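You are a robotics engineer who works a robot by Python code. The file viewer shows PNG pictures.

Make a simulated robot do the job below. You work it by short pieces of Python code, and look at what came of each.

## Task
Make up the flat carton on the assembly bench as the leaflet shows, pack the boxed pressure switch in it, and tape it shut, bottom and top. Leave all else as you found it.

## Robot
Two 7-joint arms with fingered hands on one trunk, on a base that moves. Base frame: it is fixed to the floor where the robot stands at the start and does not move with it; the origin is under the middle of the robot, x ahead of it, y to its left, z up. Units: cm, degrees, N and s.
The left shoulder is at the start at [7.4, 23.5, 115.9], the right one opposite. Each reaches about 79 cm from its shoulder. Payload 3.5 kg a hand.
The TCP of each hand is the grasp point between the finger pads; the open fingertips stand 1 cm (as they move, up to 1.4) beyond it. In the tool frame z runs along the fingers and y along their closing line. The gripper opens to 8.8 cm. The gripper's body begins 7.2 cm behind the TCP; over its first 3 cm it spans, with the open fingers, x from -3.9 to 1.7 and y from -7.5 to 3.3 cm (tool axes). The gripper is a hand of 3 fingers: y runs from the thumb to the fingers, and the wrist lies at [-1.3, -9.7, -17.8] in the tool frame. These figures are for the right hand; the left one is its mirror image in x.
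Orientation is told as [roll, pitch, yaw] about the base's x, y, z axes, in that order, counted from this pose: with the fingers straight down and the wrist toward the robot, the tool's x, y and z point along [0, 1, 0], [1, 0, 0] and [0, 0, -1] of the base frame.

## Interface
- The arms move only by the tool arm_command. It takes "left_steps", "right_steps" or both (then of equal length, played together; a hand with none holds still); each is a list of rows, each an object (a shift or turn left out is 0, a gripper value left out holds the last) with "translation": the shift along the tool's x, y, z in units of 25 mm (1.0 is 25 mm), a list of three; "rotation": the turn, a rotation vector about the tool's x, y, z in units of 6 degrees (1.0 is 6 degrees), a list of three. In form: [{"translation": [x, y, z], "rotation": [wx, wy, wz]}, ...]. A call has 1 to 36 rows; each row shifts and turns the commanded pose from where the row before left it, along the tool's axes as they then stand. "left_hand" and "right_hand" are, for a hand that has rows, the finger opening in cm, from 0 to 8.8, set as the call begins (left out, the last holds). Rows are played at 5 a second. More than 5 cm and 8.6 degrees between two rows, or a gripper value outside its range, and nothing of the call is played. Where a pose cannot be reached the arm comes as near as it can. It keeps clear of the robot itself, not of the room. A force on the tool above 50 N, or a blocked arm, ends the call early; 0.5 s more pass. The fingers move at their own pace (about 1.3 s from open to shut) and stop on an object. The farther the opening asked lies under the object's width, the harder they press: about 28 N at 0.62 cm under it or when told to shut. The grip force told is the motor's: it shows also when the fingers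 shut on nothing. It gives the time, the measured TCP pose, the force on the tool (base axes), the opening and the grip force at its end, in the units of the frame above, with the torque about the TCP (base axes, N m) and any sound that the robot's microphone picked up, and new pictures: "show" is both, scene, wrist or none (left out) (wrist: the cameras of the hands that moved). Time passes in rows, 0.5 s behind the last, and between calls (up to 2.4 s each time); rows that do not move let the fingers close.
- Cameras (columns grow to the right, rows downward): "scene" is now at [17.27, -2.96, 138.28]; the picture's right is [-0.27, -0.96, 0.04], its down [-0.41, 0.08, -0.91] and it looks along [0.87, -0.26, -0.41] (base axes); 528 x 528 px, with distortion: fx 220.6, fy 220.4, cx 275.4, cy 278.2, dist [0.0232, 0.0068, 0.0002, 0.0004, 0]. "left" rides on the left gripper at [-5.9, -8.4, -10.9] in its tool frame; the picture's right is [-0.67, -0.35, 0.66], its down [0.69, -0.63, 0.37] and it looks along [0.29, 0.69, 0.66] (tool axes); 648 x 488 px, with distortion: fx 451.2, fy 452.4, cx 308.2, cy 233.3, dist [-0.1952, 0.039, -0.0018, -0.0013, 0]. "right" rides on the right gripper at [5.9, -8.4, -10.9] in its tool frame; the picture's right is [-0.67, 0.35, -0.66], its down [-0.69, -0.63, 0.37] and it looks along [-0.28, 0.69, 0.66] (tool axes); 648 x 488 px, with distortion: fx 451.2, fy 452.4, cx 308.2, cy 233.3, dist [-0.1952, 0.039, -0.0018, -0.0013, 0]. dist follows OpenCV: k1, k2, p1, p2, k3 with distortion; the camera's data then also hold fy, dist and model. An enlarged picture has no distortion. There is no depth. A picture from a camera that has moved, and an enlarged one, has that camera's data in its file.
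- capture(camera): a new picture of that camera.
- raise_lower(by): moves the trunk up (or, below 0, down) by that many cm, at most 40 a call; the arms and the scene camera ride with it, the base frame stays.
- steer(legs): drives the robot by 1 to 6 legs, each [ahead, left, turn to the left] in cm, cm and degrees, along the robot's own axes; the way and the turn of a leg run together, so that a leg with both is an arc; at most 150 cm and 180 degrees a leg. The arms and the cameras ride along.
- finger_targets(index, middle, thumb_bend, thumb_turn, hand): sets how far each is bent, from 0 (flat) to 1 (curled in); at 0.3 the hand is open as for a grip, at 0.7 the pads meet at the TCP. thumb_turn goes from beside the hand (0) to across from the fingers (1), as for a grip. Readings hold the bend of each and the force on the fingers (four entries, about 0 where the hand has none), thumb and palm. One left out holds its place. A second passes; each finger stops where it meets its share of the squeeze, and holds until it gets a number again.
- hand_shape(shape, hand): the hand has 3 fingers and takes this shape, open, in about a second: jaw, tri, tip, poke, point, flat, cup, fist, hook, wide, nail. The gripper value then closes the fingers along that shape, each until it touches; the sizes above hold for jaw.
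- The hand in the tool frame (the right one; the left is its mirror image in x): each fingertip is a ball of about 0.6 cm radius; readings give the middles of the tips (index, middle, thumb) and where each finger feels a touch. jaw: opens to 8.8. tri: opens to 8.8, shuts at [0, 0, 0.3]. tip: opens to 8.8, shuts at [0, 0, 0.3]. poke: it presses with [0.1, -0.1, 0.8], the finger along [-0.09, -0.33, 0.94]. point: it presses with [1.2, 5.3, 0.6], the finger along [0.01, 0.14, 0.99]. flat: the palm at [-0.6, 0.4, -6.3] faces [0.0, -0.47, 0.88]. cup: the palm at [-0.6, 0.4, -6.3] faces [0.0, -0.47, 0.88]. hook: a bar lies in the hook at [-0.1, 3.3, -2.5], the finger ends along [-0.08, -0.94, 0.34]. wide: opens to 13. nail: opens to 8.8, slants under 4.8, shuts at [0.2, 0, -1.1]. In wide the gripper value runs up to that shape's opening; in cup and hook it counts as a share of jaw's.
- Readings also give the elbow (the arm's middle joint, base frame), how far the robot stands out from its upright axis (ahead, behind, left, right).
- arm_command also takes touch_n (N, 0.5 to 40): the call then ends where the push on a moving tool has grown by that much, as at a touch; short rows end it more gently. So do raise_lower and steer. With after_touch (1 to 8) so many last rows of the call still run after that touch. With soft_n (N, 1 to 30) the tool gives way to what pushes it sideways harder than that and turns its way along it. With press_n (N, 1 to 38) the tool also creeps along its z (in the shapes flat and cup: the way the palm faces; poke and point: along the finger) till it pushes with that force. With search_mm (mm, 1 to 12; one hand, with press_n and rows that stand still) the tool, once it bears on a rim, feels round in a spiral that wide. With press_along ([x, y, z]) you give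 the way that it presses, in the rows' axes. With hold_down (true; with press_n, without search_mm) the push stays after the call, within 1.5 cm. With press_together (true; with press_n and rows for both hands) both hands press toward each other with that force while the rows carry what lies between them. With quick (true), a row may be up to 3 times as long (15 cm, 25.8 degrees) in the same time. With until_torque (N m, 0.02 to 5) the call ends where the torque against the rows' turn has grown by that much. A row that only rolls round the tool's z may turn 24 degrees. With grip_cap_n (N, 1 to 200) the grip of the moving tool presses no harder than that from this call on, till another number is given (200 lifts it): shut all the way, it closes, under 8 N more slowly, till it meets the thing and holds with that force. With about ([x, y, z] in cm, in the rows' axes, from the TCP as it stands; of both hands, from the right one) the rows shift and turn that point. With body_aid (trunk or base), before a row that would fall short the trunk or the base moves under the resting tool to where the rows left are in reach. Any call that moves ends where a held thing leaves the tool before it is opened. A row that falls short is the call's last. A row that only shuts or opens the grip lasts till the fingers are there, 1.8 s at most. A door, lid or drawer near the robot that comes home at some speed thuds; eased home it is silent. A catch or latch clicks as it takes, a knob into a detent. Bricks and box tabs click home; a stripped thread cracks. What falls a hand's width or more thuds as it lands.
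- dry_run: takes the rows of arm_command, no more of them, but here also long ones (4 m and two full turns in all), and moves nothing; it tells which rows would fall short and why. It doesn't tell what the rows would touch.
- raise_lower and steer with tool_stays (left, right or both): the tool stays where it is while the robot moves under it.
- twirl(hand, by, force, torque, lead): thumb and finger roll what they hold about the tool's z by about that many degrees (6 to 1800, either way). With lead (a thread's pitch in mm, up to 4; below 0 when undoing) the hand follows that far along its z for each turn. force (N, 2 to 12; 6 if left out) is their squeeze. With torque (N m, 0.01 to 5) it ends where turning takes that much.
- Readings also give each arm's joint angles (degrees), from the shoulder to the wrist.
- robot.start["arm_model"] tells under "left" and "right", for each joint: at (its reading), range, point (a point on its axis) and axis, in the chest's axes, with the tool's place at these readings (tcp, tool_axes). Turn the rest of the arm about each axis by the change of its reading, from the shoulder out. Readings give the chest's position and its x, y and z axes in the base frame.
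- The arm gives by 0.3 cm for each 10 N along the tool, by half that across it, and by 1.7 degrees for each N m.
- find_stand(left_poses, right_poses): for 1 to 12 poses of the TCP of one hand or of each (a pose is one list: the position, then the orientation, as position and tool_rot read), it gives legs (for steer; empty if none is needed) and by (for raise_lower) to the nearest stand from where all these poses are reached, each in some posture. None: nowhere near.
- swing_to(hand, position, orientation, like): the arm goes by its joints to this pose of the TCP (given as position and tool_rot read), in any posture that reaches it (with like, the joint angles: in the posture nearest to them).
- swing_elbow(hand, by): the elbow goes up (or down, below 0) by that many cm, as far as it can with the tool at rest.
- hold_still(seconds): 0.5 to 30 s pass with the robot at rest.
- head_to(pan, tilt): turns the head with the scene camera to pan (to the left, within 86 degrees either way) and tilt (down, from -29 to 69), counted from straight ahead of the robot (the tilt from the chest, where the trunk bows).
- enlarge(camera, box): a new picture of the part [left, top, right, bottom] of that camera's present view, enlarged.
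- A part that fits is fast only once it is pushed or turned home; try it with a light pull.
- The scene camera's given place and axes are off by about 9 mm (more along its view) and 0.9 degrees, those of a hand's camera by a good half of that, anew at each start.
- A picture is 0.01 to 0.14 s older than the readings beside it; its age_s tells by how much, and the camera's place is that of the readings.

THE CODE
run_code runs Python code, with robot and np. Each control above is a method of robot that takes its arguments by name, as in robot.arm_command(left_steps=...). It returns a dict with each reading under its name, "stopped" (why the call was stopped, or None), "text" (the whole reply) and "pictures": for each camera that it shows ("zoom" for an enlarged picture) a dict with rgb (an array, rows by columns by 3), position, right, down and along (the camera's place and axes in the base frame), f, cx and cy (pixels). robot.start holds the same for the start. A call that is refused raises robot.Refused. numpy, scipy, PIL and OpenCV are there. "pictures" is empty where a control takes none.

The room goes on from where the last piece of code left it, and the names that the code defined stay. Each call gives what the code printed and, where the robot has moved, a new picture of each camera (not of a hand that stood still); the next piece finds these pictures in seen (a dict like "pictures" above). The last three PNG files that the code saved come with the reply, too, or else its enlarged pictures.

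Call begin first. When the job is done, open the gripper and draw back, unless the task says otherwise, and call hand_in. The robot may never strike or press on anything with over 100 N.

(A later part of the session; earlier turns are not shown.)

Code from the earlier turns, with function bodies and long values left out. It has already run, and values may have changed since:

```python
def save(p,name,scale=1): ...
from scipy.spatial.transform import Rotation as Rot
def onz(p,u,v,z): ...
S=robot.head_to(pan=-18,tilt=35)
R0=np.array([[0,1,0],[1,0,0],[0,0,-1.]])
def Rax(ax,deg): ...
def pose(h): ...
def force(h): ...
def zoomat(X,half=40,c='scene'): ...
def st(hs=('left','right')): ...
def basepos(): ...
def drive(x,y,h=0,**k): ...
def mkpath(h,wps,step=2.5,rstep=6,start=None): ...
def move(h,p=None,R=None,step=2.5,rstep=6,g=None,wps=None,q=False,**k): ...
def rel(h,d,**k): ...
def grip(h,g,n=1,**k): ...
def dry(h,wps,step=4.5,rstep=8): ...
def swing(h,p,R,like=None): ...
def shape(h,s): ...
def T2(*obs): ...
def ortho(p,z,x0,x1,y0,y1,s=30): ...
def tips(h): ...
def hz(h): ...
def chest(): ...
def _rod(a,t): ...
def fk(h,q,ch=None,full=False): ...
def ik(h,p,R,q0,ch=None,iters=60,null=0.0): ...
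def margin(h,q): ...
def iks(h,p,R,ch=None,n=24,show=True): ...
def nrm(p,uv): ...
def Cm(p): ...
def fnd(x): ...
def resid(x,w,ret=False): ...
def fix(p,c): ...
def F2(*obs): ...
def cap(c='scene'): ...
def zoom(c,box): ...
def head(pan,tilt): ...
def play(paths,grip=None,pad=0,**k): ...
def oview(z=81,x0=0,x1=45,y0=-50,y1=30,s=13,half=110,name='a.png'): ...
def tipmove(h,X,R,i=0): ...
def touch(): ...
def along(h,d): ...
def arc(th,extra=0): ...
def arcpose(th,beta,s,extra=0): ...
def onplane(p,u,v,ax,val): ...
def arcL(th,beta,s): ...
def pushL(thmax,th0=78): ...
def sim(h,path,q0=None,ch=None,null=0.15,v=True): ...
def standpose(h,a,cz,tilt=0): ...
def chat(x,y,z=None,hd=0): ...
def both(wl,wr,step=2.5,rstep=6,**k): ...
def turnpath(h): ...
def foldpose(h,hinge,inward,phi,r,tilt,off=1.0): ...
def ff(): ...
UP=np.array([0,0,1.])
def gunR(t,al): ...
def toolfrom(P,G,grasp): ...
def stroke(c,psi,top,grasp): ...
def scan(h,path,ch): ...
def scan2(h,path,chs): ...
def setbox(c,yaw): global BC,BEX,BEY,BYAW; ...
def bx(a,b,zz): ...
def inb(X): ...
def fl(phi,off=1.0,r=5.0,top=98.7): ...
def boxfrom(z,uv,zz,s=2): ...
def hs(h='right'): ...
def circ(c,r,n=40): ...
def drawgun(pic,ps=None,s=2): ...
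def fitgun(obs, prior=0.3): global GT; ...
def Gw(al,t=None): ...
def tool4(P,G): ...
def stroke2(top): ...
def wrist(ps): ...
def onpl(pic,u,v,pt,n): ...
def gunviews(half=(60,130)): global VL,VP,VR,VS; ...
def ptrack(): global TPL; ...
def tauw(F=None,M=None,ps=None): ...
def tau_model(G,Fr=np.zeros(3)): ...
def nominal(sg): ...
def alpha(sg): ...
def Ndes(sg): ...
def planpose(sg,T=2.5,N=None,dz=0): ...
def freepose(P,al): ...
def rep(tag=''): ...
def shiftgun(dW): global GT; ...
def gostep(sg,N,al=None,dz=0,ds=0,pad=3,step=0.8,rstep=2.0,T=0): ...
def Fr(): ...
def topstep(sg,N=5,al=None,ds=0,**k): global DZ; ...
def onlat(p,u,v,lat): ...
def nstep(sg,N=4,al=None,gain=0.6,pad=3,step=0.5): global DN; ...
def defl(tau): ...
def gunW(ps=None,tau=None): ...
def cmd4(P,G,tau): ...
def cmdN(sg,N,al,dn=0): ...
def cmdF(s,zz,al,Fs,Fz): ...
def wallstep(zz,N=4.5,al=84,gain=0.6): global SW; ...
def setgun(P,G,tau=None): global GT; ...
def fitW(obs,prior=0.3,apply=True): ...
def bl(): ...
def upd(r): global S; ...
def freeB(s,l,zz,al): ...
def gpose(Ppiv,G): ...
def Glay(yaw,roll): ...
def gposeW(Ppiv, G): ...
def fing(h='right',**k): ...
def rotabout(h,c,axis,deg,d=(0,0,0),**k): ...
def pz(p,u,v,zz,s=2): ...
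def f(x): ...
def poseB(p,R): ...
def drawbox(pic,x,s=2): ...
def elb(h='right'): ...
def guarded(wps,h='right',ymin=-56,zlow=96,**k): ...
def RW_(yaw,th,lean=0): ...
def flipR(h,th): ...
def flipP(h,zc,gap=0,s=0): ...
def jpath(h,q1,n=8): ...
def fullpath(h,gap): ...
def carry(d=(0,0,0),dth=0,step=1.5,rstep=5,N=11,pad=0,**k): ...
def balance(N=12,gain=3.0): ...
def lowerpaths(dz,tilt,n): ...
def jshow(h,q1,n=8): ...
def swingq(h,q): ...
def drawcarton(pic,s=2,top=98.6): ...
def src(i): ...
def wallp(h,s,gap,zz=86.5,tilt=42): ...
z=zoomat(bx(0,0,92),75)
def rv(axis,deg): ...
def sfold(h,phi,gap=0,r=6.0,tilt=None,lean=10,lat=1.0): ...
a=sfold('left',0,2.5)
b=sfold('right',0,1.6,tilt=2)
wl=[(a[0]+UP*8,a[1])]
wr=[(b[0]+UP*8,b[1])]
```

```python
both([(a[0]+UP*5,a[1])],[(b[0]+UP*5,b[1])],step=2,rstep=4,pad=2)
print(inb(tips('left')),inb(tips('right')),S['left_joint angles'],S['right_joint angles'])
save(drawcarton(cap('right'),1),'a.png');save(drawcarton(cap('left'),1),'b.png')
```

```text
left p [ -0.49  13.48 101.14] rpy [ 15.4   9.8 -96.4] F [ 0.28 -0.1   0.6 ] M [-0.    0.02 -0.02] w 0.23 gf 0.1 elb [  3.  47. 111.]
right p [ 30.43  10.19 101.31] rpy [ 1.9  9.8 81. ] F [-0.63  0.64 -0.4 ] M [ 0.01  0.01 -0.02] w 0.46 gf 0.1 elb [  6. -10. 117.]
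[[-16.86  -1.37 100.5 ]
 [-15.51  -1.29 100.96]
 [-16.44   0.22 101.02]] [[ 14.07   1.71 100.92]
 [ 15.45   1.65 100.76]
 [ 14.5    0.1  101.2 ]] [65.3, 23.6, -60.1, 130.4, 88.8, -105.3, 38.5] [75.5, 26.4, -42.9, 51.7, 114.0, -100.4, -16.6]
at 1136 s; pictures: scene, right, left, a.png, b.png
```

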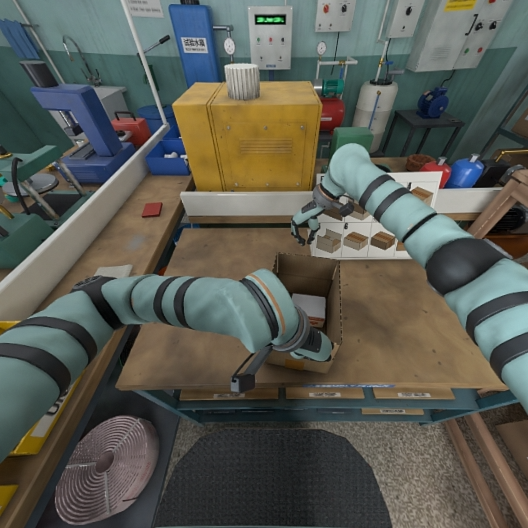

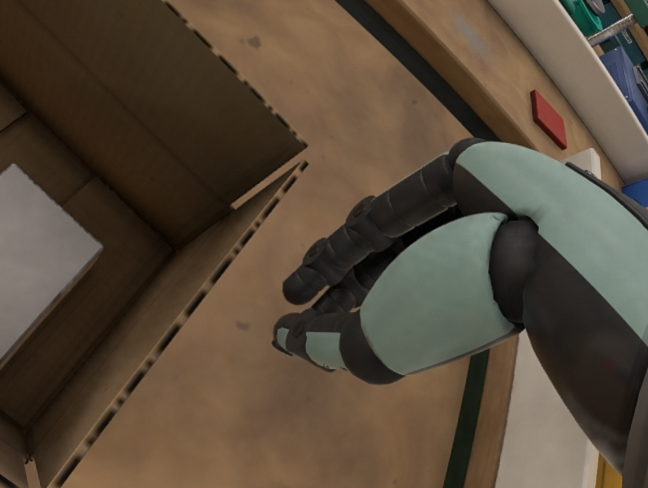

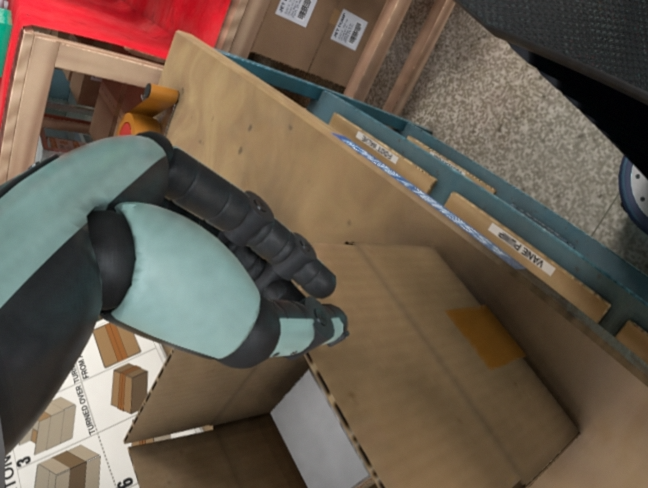

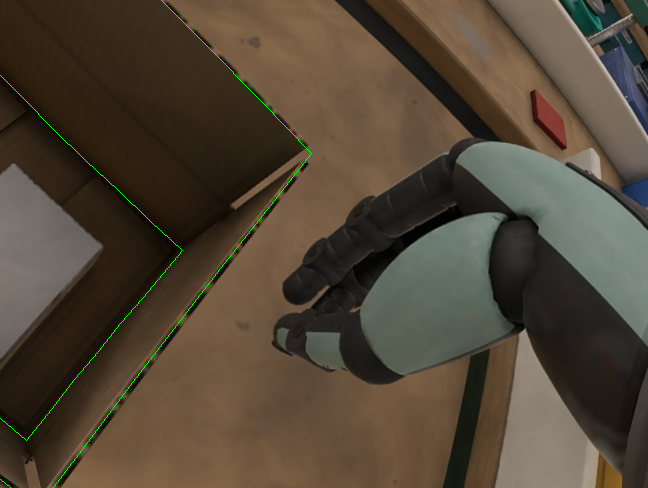

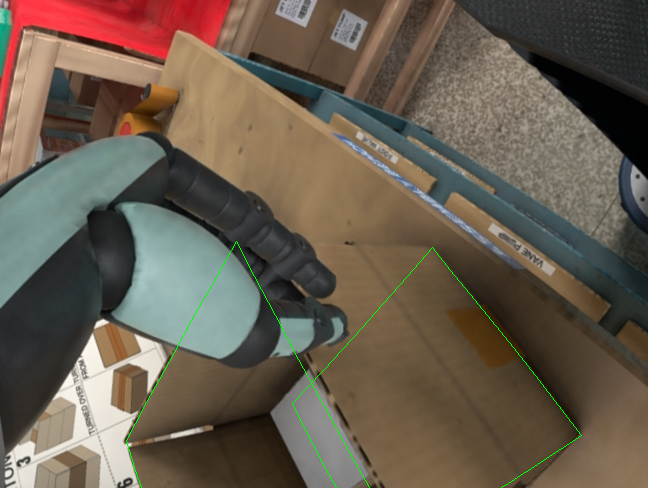

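```python
def sf2(phL,phR=None,gap=0):
    phR=phL if phR is None else phR
    la=lambda ph: np.interp(ph,[45,90],[0.1,1.0])
    return sfold('left',phL,gap,lat=la(phL)),sfold('right',phR,gap,lat=la(phR),tilt=np.interp(phR,[0,60,120],[2,4,6]))
l,r=sf2(0,gap=1.4)
both([l],[r],step=1,pad=1);ff()
L=[sf2(0,gap=0.3)]+[sf2(p) for p in range(0,46,5)]
both([x[0] for x in L],[x[1] for x in L],step=.5,pad=3);ff()
```

```text
left p [ 1.28 13.77 96.18] rpy [ 15.4   9.7 -96.4] F [-0.54 -0.03  0.2 ] M [ 0.03 -0.01  0.02] w 0.23 gf 0.0 elb [  1.  48. 106.]
right p [30.29  9.15 96.19] rpy [ 1.9 10.2 81. ] F [-0.22  0.29  0.1 ] M [ 0.01 -0.    0.  ] w 0.46 gf 0.0 elb [  5. -10. 114.]
ff [0.0, 0.1, 0.0, 0.0, 0.1, 0.0] [0.0, 0.1, 0.0, 0.0, 0.0, 0.0]
left p [ 7.17 13.05 95.21] rpy [ 12.4   9.7 -97.6] F [-3.98  0.73  1.5 ] M [ 0.01 -0.06 -0.03] w 0.19 gf 0.1 elb [  1.  47. 107.]
right p [24.25 10.03 95.47] rpy [ 3.4 10.1 81.1] F [ 3.84 -1.43  2.5 ] M [ 0.02 -0.06 -0.03] w 0.41 gf 0.1 elb [  3. -14. 112.]
ff [0.0, 3.0, 0.1, 0.0, 0.0, 0.0] [3.8, 0.0, 0.0, 0.0, 0.0, 0.0]
at 1143 s; pictures: scene, right, left
```

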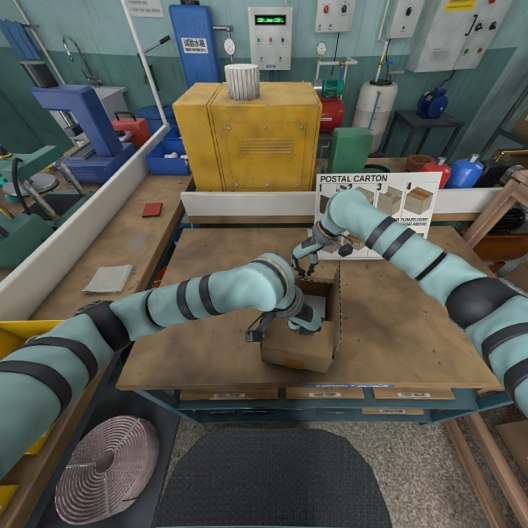

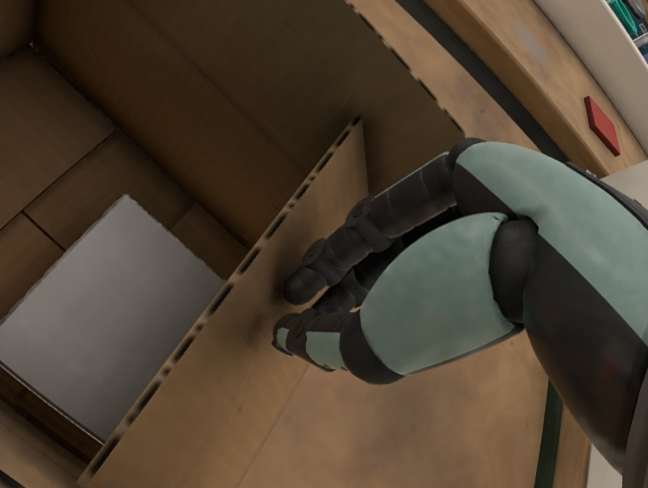

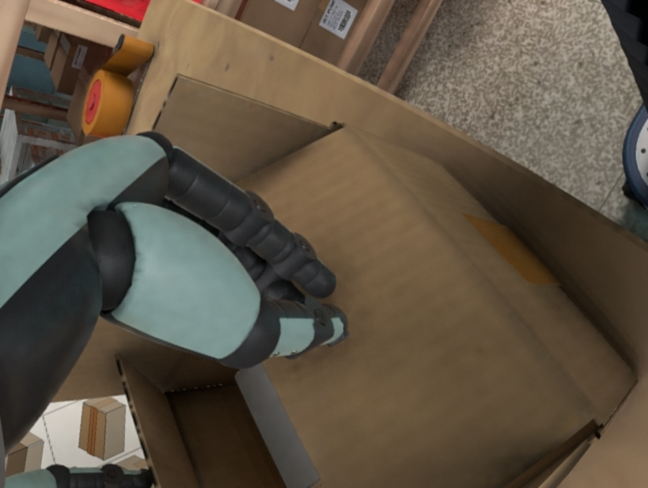

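```python
L=[sf2(p) for p in range(50,96,5)]
both([x[0] for x in L],[x[1] for x in L],step=.5,pad=3);ff()
z=zoomat(bx(0,0,95),70)
```

```text
left p [ 9.97 11.74 90.81] rpy [  9.3   9.9 -97.6] F [-0.59  0.73  3.5 ] M [ 0.03  0.03 -0.03] w 0.18 gf 0.1 elb [  1.  45. 105.]
right p [21.59 11.44 90.6 ] rpy [ 5.5  9.7 81.9] F [1.84 0.11 3.  ] M [ 0.02 -0.09  0.04] w 0.44 gf 0.1 elb [  1. -14. 109.]
ff [3.4, 0.1, 0.1, 0.0, 0.1, 0.0] [0.0, 3.4, 0.0, 0.0, 0.1, 0.1]
at 1147 s; pictures: scene, right, left, 1120_zoom.png
```

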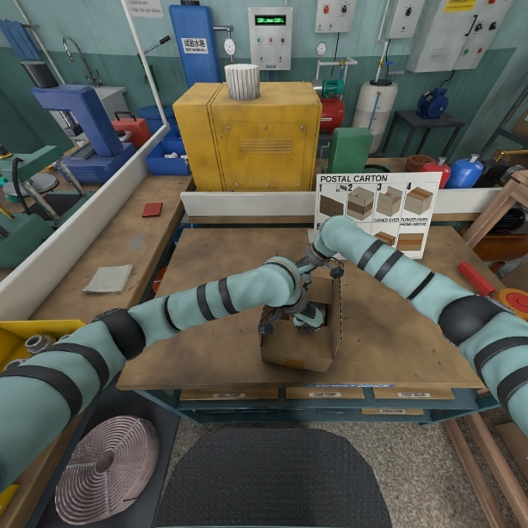

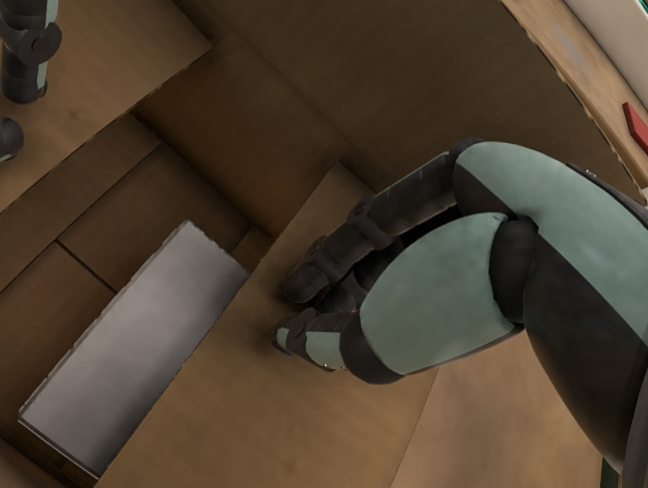

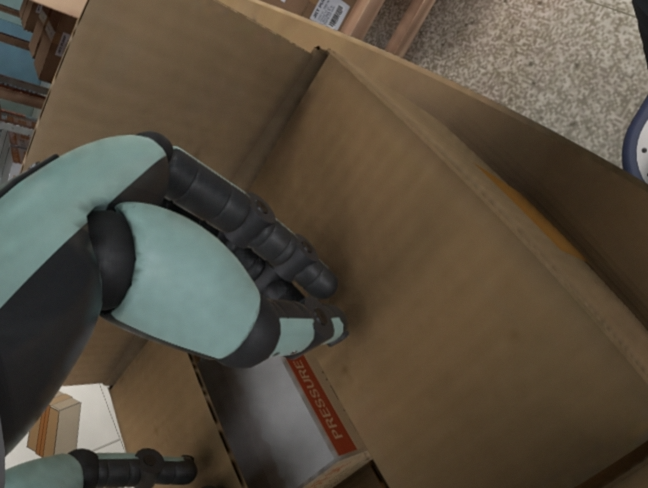

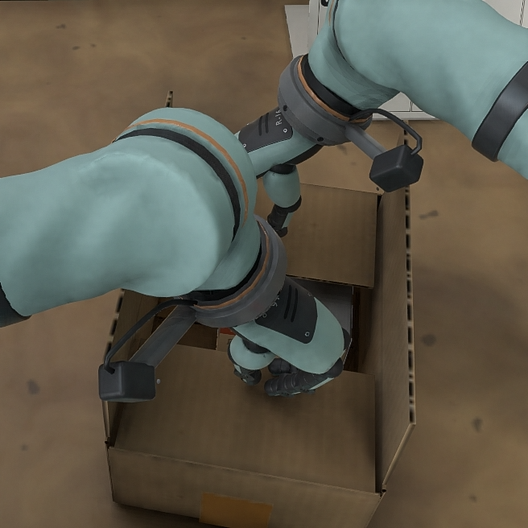

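```python
phR=95
for ph in [100,104,108,111,114,117,120]:
    if sum(S['right_finger forces'])<5.5 and phR<113: phR=min(ph,113)
    l,r=sf2(ph,phR);play({'left':[l],'right':[r]},pad=2)
    print(ph,phR,inb(tips('left')[0]),inb(tips('right')[1]),force('left'),force('right'),sum(S['left_finger forces']),sum(S['right_finger forces']))
    if np.linalg.norm(force('left'))>8: break
```

```text
100 100 [-6.48 -1.65 89.53] [ 6.61  1.55 89.69] [1.31 1.03 3.9 ] [-0.1  -0.92  3.3 ] 3.5999999999999996 3.5
104 104 [-6.27 -1.75 89.26] [ 6.45  1.61 89.16] [ 1.76 -1.03  2.5 ] [-1.75 -0.77  4.1 ] 2.7 3.4
108 108 [-6.53 -1.53 88.72] [ 6.45  1.76 88.87] [-0.27 -2.02  2.5 ] [-0.32 -0.31  2.9 ] 3.1 3.0
111 111 [-6.48 -1.43 88.57] [ 6.6   1.58 88.65] [ 1.56 -2.23  2.9 ] [-2.33  1.22  1.5 ] 3.2 3.4
114 113 [-6.46 -1.27 88.18] [ 6.5   1.38 88.39] [ 0.35 -0.22  2.8 ] [-1.95  1.41  3.3 ] 2.9 3.7
117 113 [-6.53 -1.51 88.  ] [ 6.53  1.39 88.41] [2.25 0.07 1.9 ] [-2.49  0.75  2.5 ] 2.7 3.6
120 113 [-6.54 -1.62 87.61] [ 6.53  1.41 88.24] [0.96 0.94 1.8 ] [-0.29 -0.85  2.9 ] 2.8000000000000003 3.5
at 1155 s; pictures: scene, right, left
```

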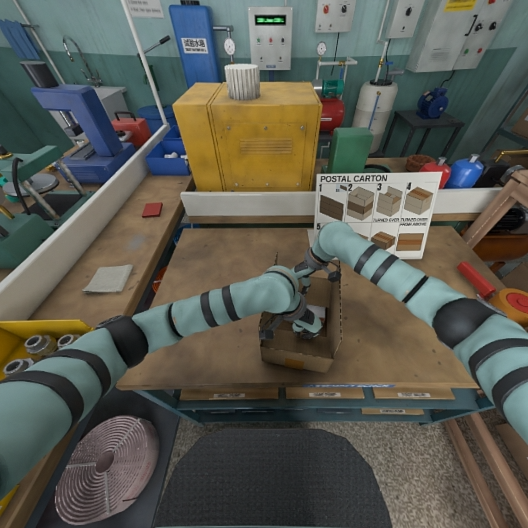

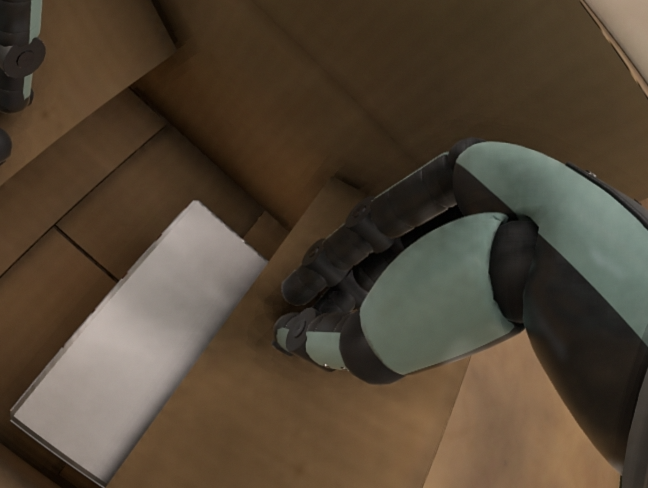

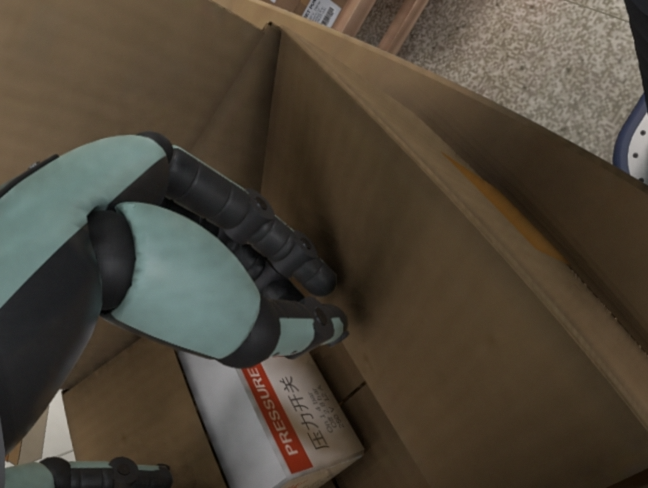

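```python
L=[sf2(p,min(p,113)) for p in range(110,59,-10)]
both([x[0] for x in L],[x[1] for x in L],step=1,pad=1);ff()
pl,Rl=pose('left');pr_,Rr_=pose('right')
both([(pl+UP*11,Rl),(bx(-2,20,107),Rax('z',BYAW-90)@R0)],[(pr_+UP*11,Rr_),(bx(2,-20,107),Rax('z',BYAW+90)@R0)],step=2,pad=1)
z=zoomat(bx(0,0,92),70);save(drawcarton(z),'a.png')
```

```text
left p [ 8.54 12.47 94.11] rpy [ 11.7  10.  -97. ] F [-0.35  0.22 -0.2 ] M [0.02 0.02 0.04] w 0.24 gf 0.0 elb [  1.  47. 106.]
right p [22.97 10.63 94.19] rpy [ 4.1  9.8 81.2] F [ 0.29  0.22 -0.5 ] M [ 0.02  0.03 -0.03] w 0.39 gf 0.0 elb [  2. -15. 111.]
ff [0.1, 0.0, 0.0, 0.0, 0.1, 0.1] [0.0, 0.1, 0.0, 0.0, 0.0, 0.1]
left p [ 17.4   31.66 107.  ] rpy [  0.2  -0.5 -99.3] F [ 0.03 -0.22 -0.1 ] M [-0.01  0.03 -0.03] w 0.24 gf 0.1 elb [ -0.  59. 114.]
right p [ 14.78  -8.64 106.76] rpy [-0.3 -0.1 81. ] F [-0.22 -0.03  0.3 ] M [-0.03  0.    0.01] w 0.39 gf 0.1 elb [-10. -31. 117.]
at 1161 s; pictures: scene, right, left, a.png
```

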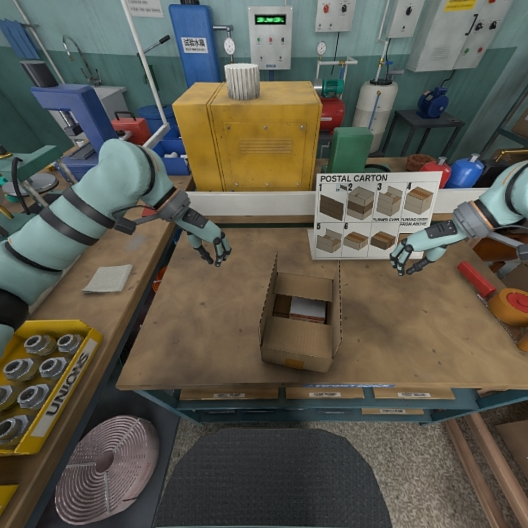

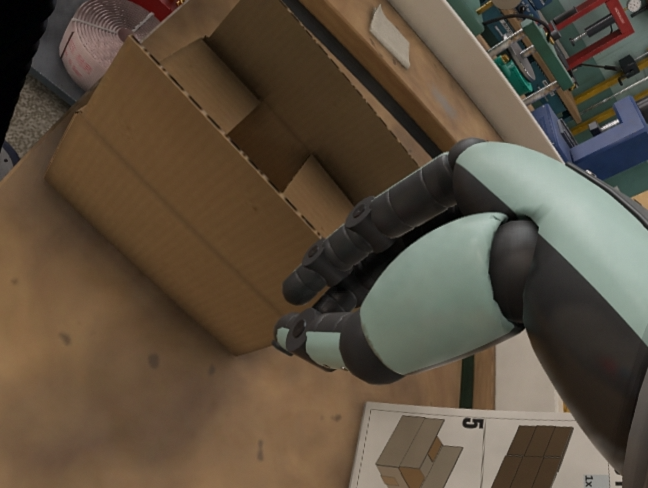

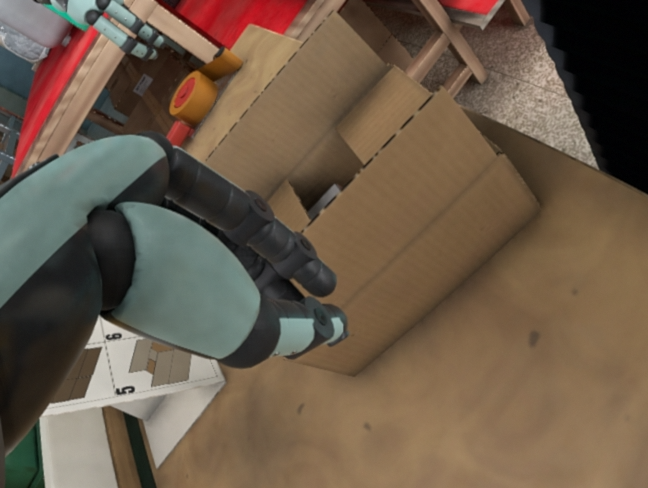

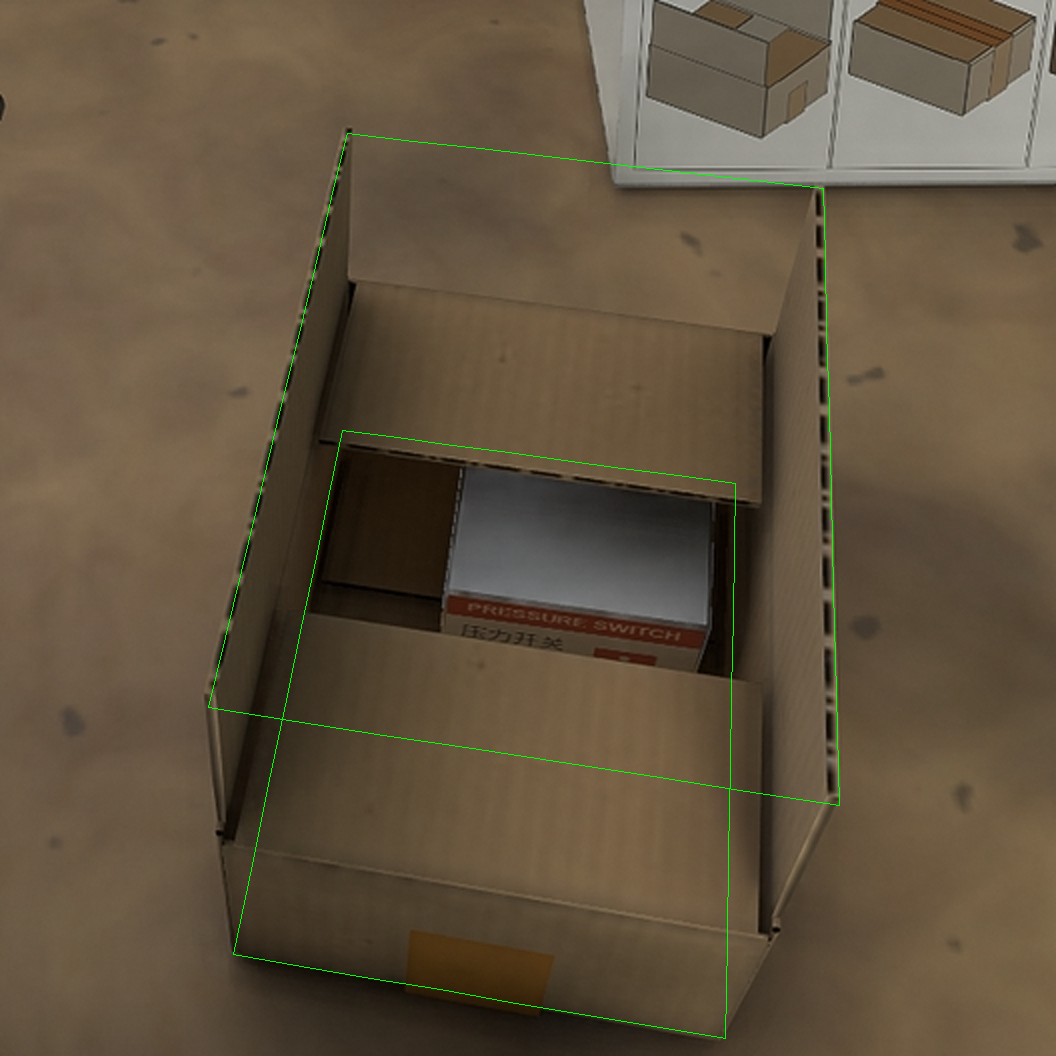

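```python
for uv,l in [((320,441),8.15),((760,503),-8.15),((308,614),8.15),((762,685),-8.15),((356,283),8.15),((224,843),8.15)]:
    try: print(uv,onlat(z,uv[0],uv[1],l))
    except Exception as e: print(e)
drive(-35,18,-7)
upd(robot.raise_lower(by=-4))
a,b=fl(0,6,top=90.2);a2,b2=fl(0,2,top=90.2)
for h,i in [('left',0),('right',1)]:
    w=[([a,b][i][0]+UP*8,[a,b][i][1]),[a,b][i],[a2,b2][i],fl(45,top=90.2)[i],fl(100,top=90.2)[i]]
    sim(h,mkpath(h,w));dry(h,w)
```

```text
(320, 441) [-58.76   8.15 201.02]
(760, 503) [-26.38  -8.15 125.85]
(308, 614) [-47.51   8.15 202.62]
(762, 685) [-28.99  -8.15 124.54]
(356, 283) [-62.92   8.15 185.99]
(224, 843) [-37.47   8.15 290.91]
base [-34.78  17.97  -7.3 ] None
left worst err 0.0 min margin 20 end q [ 49.  25. -25.  76. 114. -90. -34.] elbow [-3. 46. 99.]
every row is in reach
left fingertips at the last pose, as now bent (base frame): [[207.1, -24.3, 90.2], [208.5, -24.0, 90.3], [207.3, -22.6, 89.8]]
right worst err 0.0 min margin 24 end q [ 47.  26. -27.  80. 111. -85. -31.] elbow [-12. -18.  99.]
every row is in reach
right fingertips at the last pose, as now bent (base frame): [[208.3, -30.2, 90.1], [209.8, -29.9, 90.3], [209.1, -31.7, 89.8]]
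at 1164 s; pictures: scene, right, left
```

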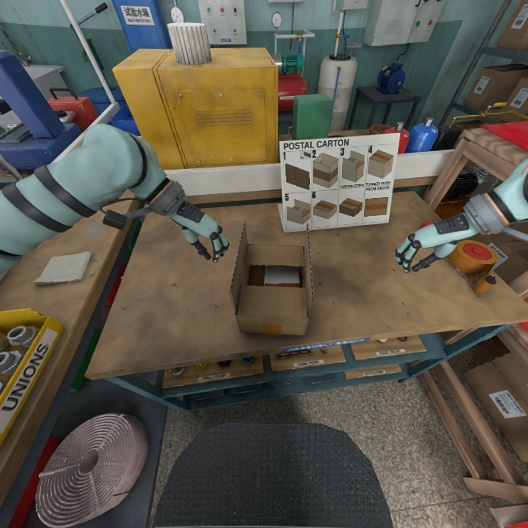

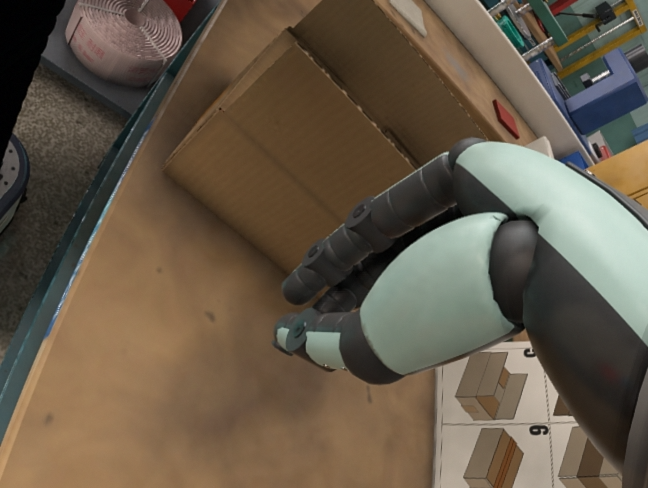

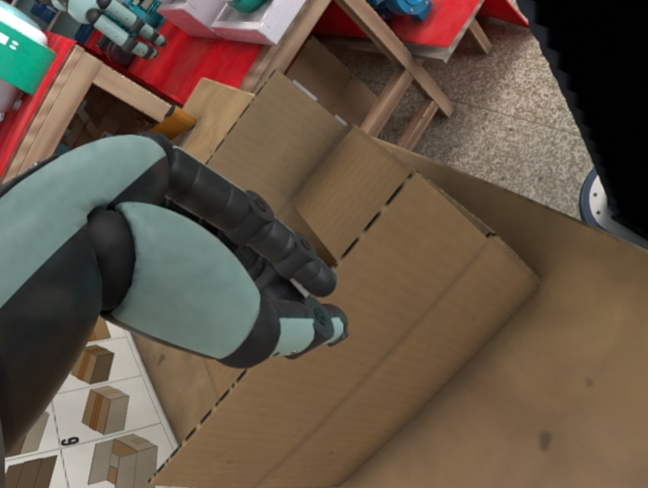

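```python
for uv,l in [((320,441),8.15),((760,503),-8.15),((308,614),8.15),((762,685),-8.15),((356,283),8.15),((224,843),8.15)]:
    print(uv,onlat(z,uv[0]/2,uv[1]/2,l))
boxfrom(z,[(211,692),(348,131),(834,796),(820,188)],98.6)
setbox((15.95,11.55),-9.25)
a,b=fl(0,6,top=90.2);a2,b2=fl(0,2,top=90.2)
both([(a[0]+UP*6+BEY*2,a[1]),a,a2],[(b[0]+UP*6-BEY*2,b[1]),b,b2],pad=1)
for rng in [range(0,46,5),range(50,81,5)]:
    L=[fl(p,top=90.2) for p in rng]
    both([l[0] for l in L],[l[1] for l in L],step=.6,pad=3);ff()
z=zoomat(bx(0,0,92),70);save(z,'a.png',2)
```

```text
(320, 441) [ 3.    8.15 91.38]
(760, 503) [ 4.03 -8.15 89.8 ]
(308, 614) [-0.09  8.15 84.17]
(762, 685) [-3.84 -8.15 90.38]
(356, 283) [11.33  8.15 90.94]
(224, 843) [-13.4    8.15  93.14]
box [16.09 11.56  0.  ] -9.358419697577016
[[-11.59   8.6   98.6 ]
 [ 11.75   8.59  98.6 ]
 [-11.79  -8.6   98.6 ]
 [ 11.63  -8.59  98.6 ]]
box [15.95 11.55  0.  ] -9.25
left p [17.9  22.34 95.29] rpy [  0.  -32.1 -99.4] F [ 0.1   0.28 -0.6 ] M [-0.03 -0.01  0.  ] w 0.24 gf 0.1 elb [ -3.  53. 103.]
right p [14.43  0.88 95.1 ] rpy [ -0.  -31.9  80.8] F [-0.73  0.04 -0.3 ] M [ 0.   -0.02  0.  ] w 0.39 gf 0.1 elb [-15. -25. 102.]
left p [16.84 17.92 94.58] rpy [  0.3 -24.8 -99.2] F [0.83 7.01 2.8 ] M [ 0.01 -0.06  0.02] w 0.21 gf 0.1 elb [ -2.  52. 104.]
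right p [14.96  5.14 94.66] rpy [  0.1 -25.2  80.4] F [-1.76 -5.74  2.9 ] M [-0.01  0.01  0.  ] w 0.48 gf 0.0 elb [-12. -23. 103.]
ff [2.3, 5.2, 0.0, 0.0, 0.0, 0.0] [2.4, 4.4, 0.1, 0.0, 0.1, 0.1]
left p [16.61 15.66 92.32] rpy [ -0.2 -19.7 -99. ] F [0.26 4.14 4.8 ] M [ 0.11 -0.02  0.  ] w 0.51 gf 0.0 elb [ -1.  50. 104.]
right p [15.35  7.54 92.44] rpy [ -0.1 -19.5  81.1] F [-1.09 -4.39  6.  ] M [-0.08  0.05 -0.04] w 0.16 gf 0.1 elb [-11. -21. 103.]
ff [0.1, 0.1, 0.0, 0.0, 6.6, 0.0] [0.0, 0.0, 0.0, 0.0, 6.7, 0.0]
at 1173 s; pictures: scene, right, left, a.png
```

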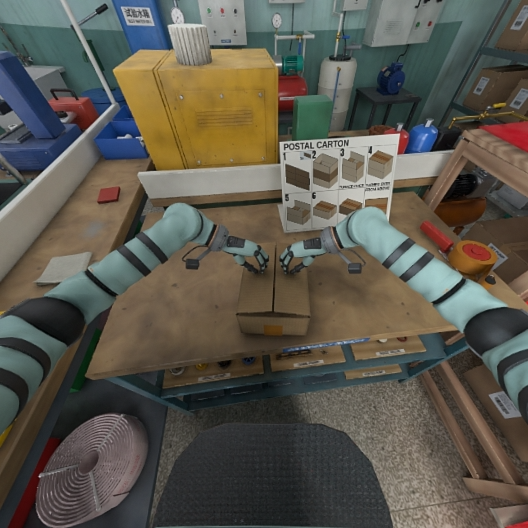

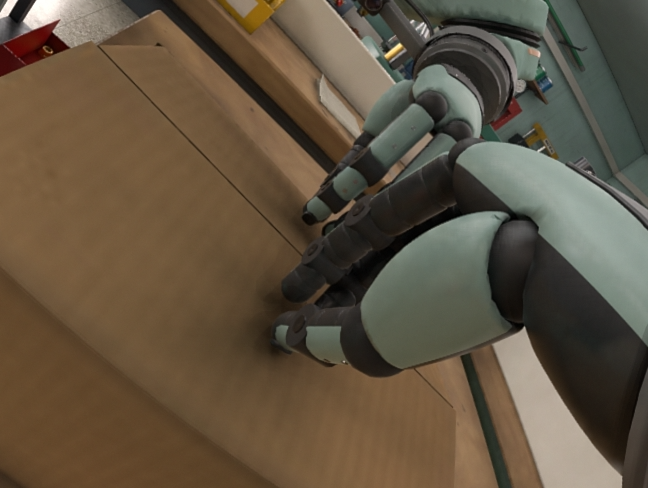

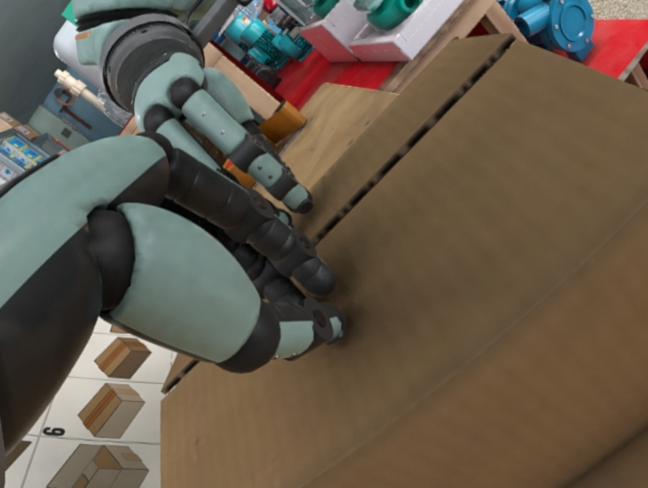

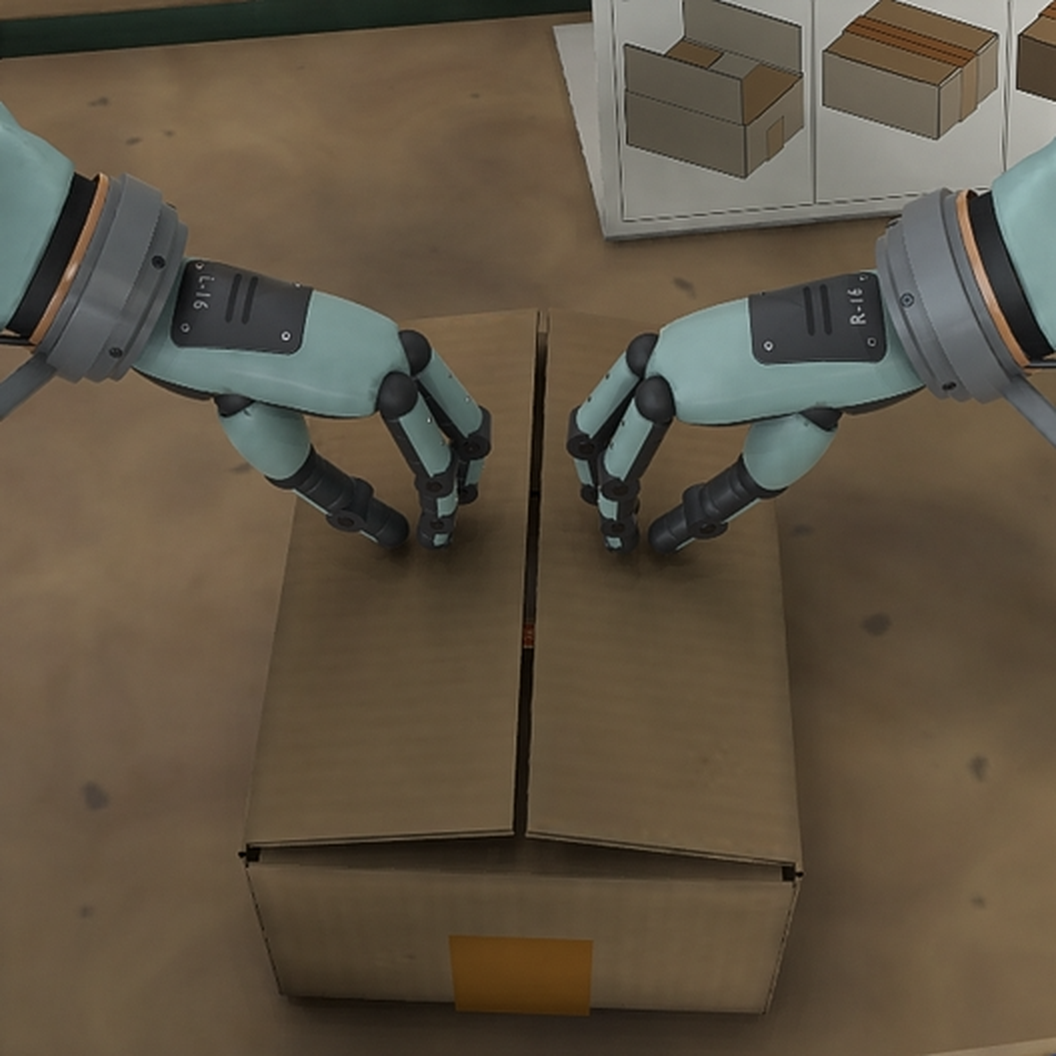

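```python
for ph in [85,88,91,94,97,100,103]:
    a,b=fl(ph,top=90.2);play({'left':[a],'right':[b]},pad=3)
    print(ph,inb(tips('left')[2]).round(2),inb(tips('right')[2]).round(2),force('left'),force('right'),S['left_finger forces'],S['right_finger forces'])
    if max(sum(S['left_finger forces']),sum(S['right_finger forces']))>11: break
z=zoomat(bx(0,0,92),70);save(z,'a.png',2)
```

```text
85 [ 0.1   4.76 91.38] [-0.03 -4.61 91.28] [0.09 2.72 7.  ] [ 1.04 -3.11  6.  ] [0.1, 0.0, 0.0, 0.1, 6.9, 0.1] [0.0, 0.1, 0.0, 0.1, 6.2, 0.0]
88 [-0.03  4.84 91.2 ] [ 0.1  -4.6  91.24] [-0.13  3.32  7.5 ] [ 1.67 -0.36  6.2 ] [0.0, 0.0, 0.0, 0.1, 8.6, 0.0] [0.1, 0.1, 0.1, 0.0, 6.1, 0.1]
91 [-0.07  4.56 91.26] [-0.01 -4.44 91.38] [ 1.71  6.81 18.7 ] [ 3.66 -3.8  12.5 ] [0.0, 0.1, 0.1, 0.0, 18.8, 0.0] [0.0, 0.0, 0.0, 0.0, 12.6, 0.0]
at 1176 s; pictures: scene, right, left, a.png
```

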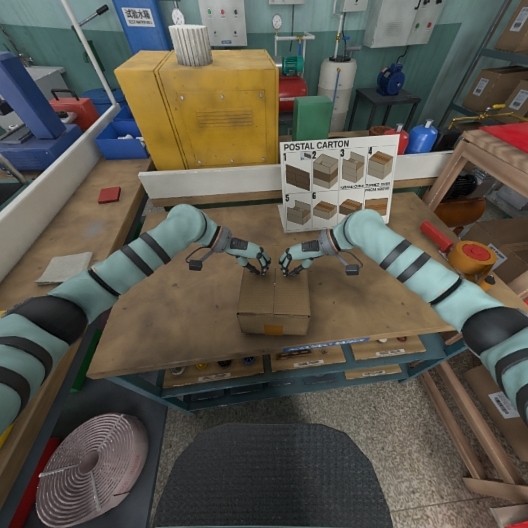

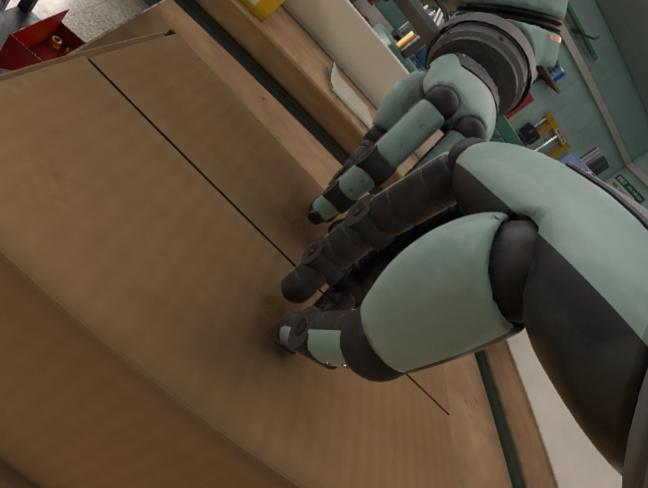

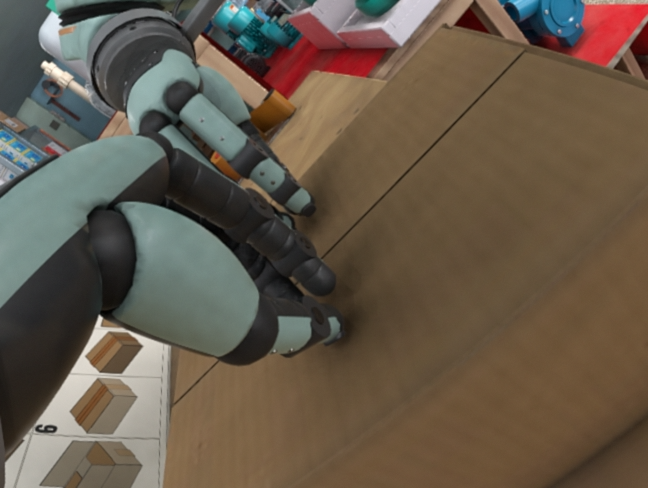

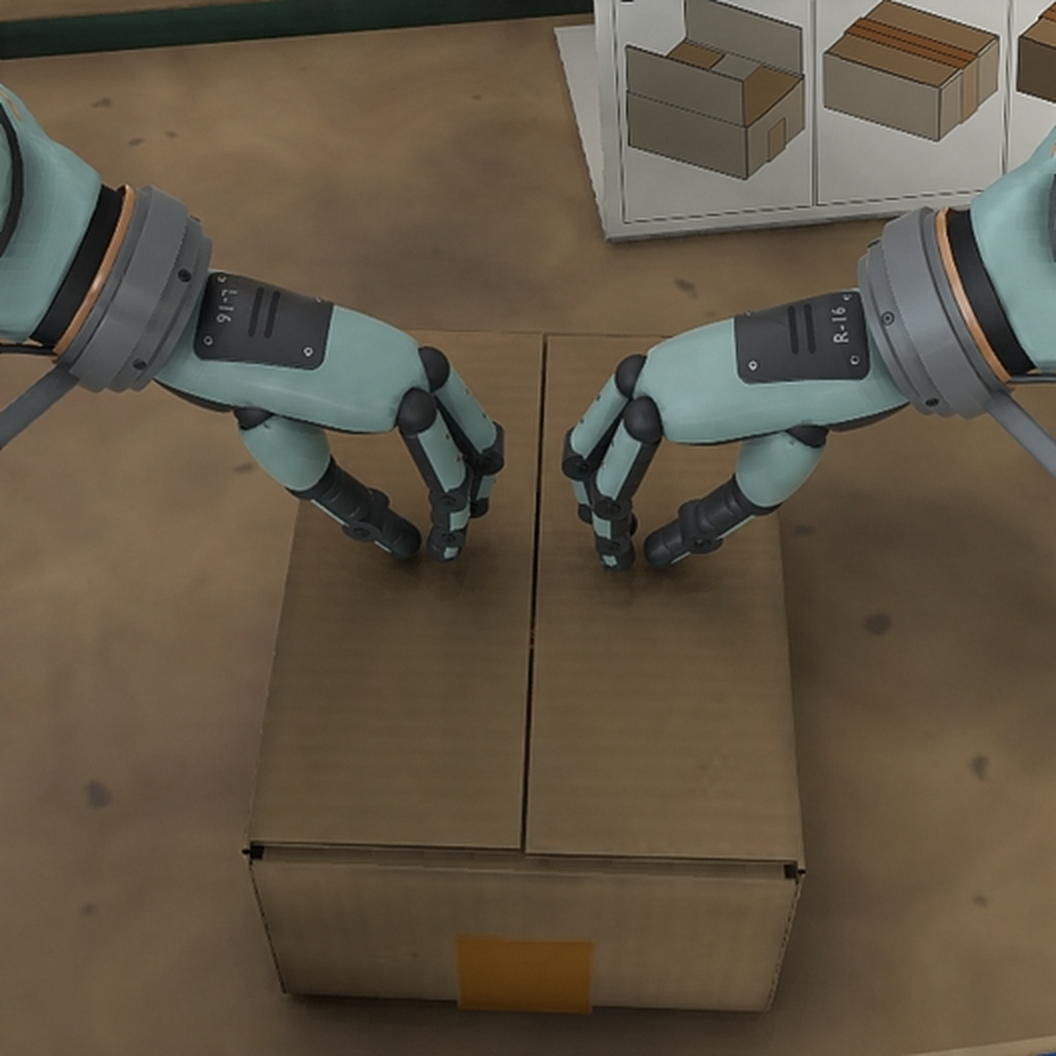

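```python
pts=np.array([onz(z,u/2,v/2,90.62) for u,v in [(524,850),(545,335),(251,843),(802,861)]]);print(inb(pts))
pl_=cap('left');pr2=cap('right')
print('L',inb(np.array([onz(pl_,523,52,90.62),onz(pl_,174,404,90.62)])))
print('R',inb(np.array([onz(pr2,90,58,90.62),onz(pr2,449,414,90.62)])))
both([(pose('left')[0]+[0,0,.3],None)],[(pose('right')[0]+[0,0,.15],None)],pad=3);ff()
upd(robot.hold_still(seconds=10));ff()
L=[fl(p,top=90.2) for p in range(85,34,-10)]
both([l[0] for l in L]+[(bx(-2,20,108),None)],[l[1] for l in L]+[(bx(-2,-20,108),None)],step=1,pad=1);ff()
z=zoomat(bx(0,0,92),70);save(z,'a.png',2)
```

```text
[[-11.89  -0.2   90.62]
 [ 11.36   0.05  90.62]
 [-11.99   8.36  90.62]
 [-11.93  -8.84  90.62]]
L [[-11.7   -0.07  90.62]
 [ 11.16   0.19  90.62]]
R [[-11.55  -0.35  90.62]
 [ 11.36  -0.16  90.62]]
left p [16.49 15.34 91.77] rpy [  0.2 -17.7 -99.1] F [ 2.66  3.1  11.4 ] M [ 0.18 -0.02 -0.01] w 0.31 gf 0.0 elb [ -1.  49. 104.]
right p [15.24  7.69 91.76] rpy [  0.2 -17.9  80.7] F [ 3.34 -1.68 11.6 ] M [-0.1  -0.01  0.04] w 0.23 gf 0.1 elb [-11. -21. 103.]
ff [0.1, 0.0, 0.1, 0.0, 12.1, 0.0] [0.0, 0.0, 0.1, 0.0, 11.2, 0.0]
ff [0.0, 0.0, 0.1, 0.0, 9.3, 0.1] [0.1, 0.1, 0.0, 0.1, 9.9, 0.0]
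left p [ 17.02  31.57 107.4 ] rpy [ -0.2 -26.8 -99.3] F [0.   0.32 1.1 ] M [ 0.04  0.04 -0.01] w 0.44 gf 0.0 elb [ -4.  60. 111.]
right p [ 10.58  -8.18 107.34] rpy [  0.  -26.6  80.7] F [-0.19 -0.25  0.8 ] M [-0.02  0.01 -0.04] w 0.1 gf 0.0 elb [-18. -32. 111.]
ff [0.0, 0.0, 0.0, 0.0, 0.1, 0.0] [0.0, 0.0, 0.1, 0.1, 0.1, 0.0]
at 1193 s; pictures: scene, right, left, a.png
```

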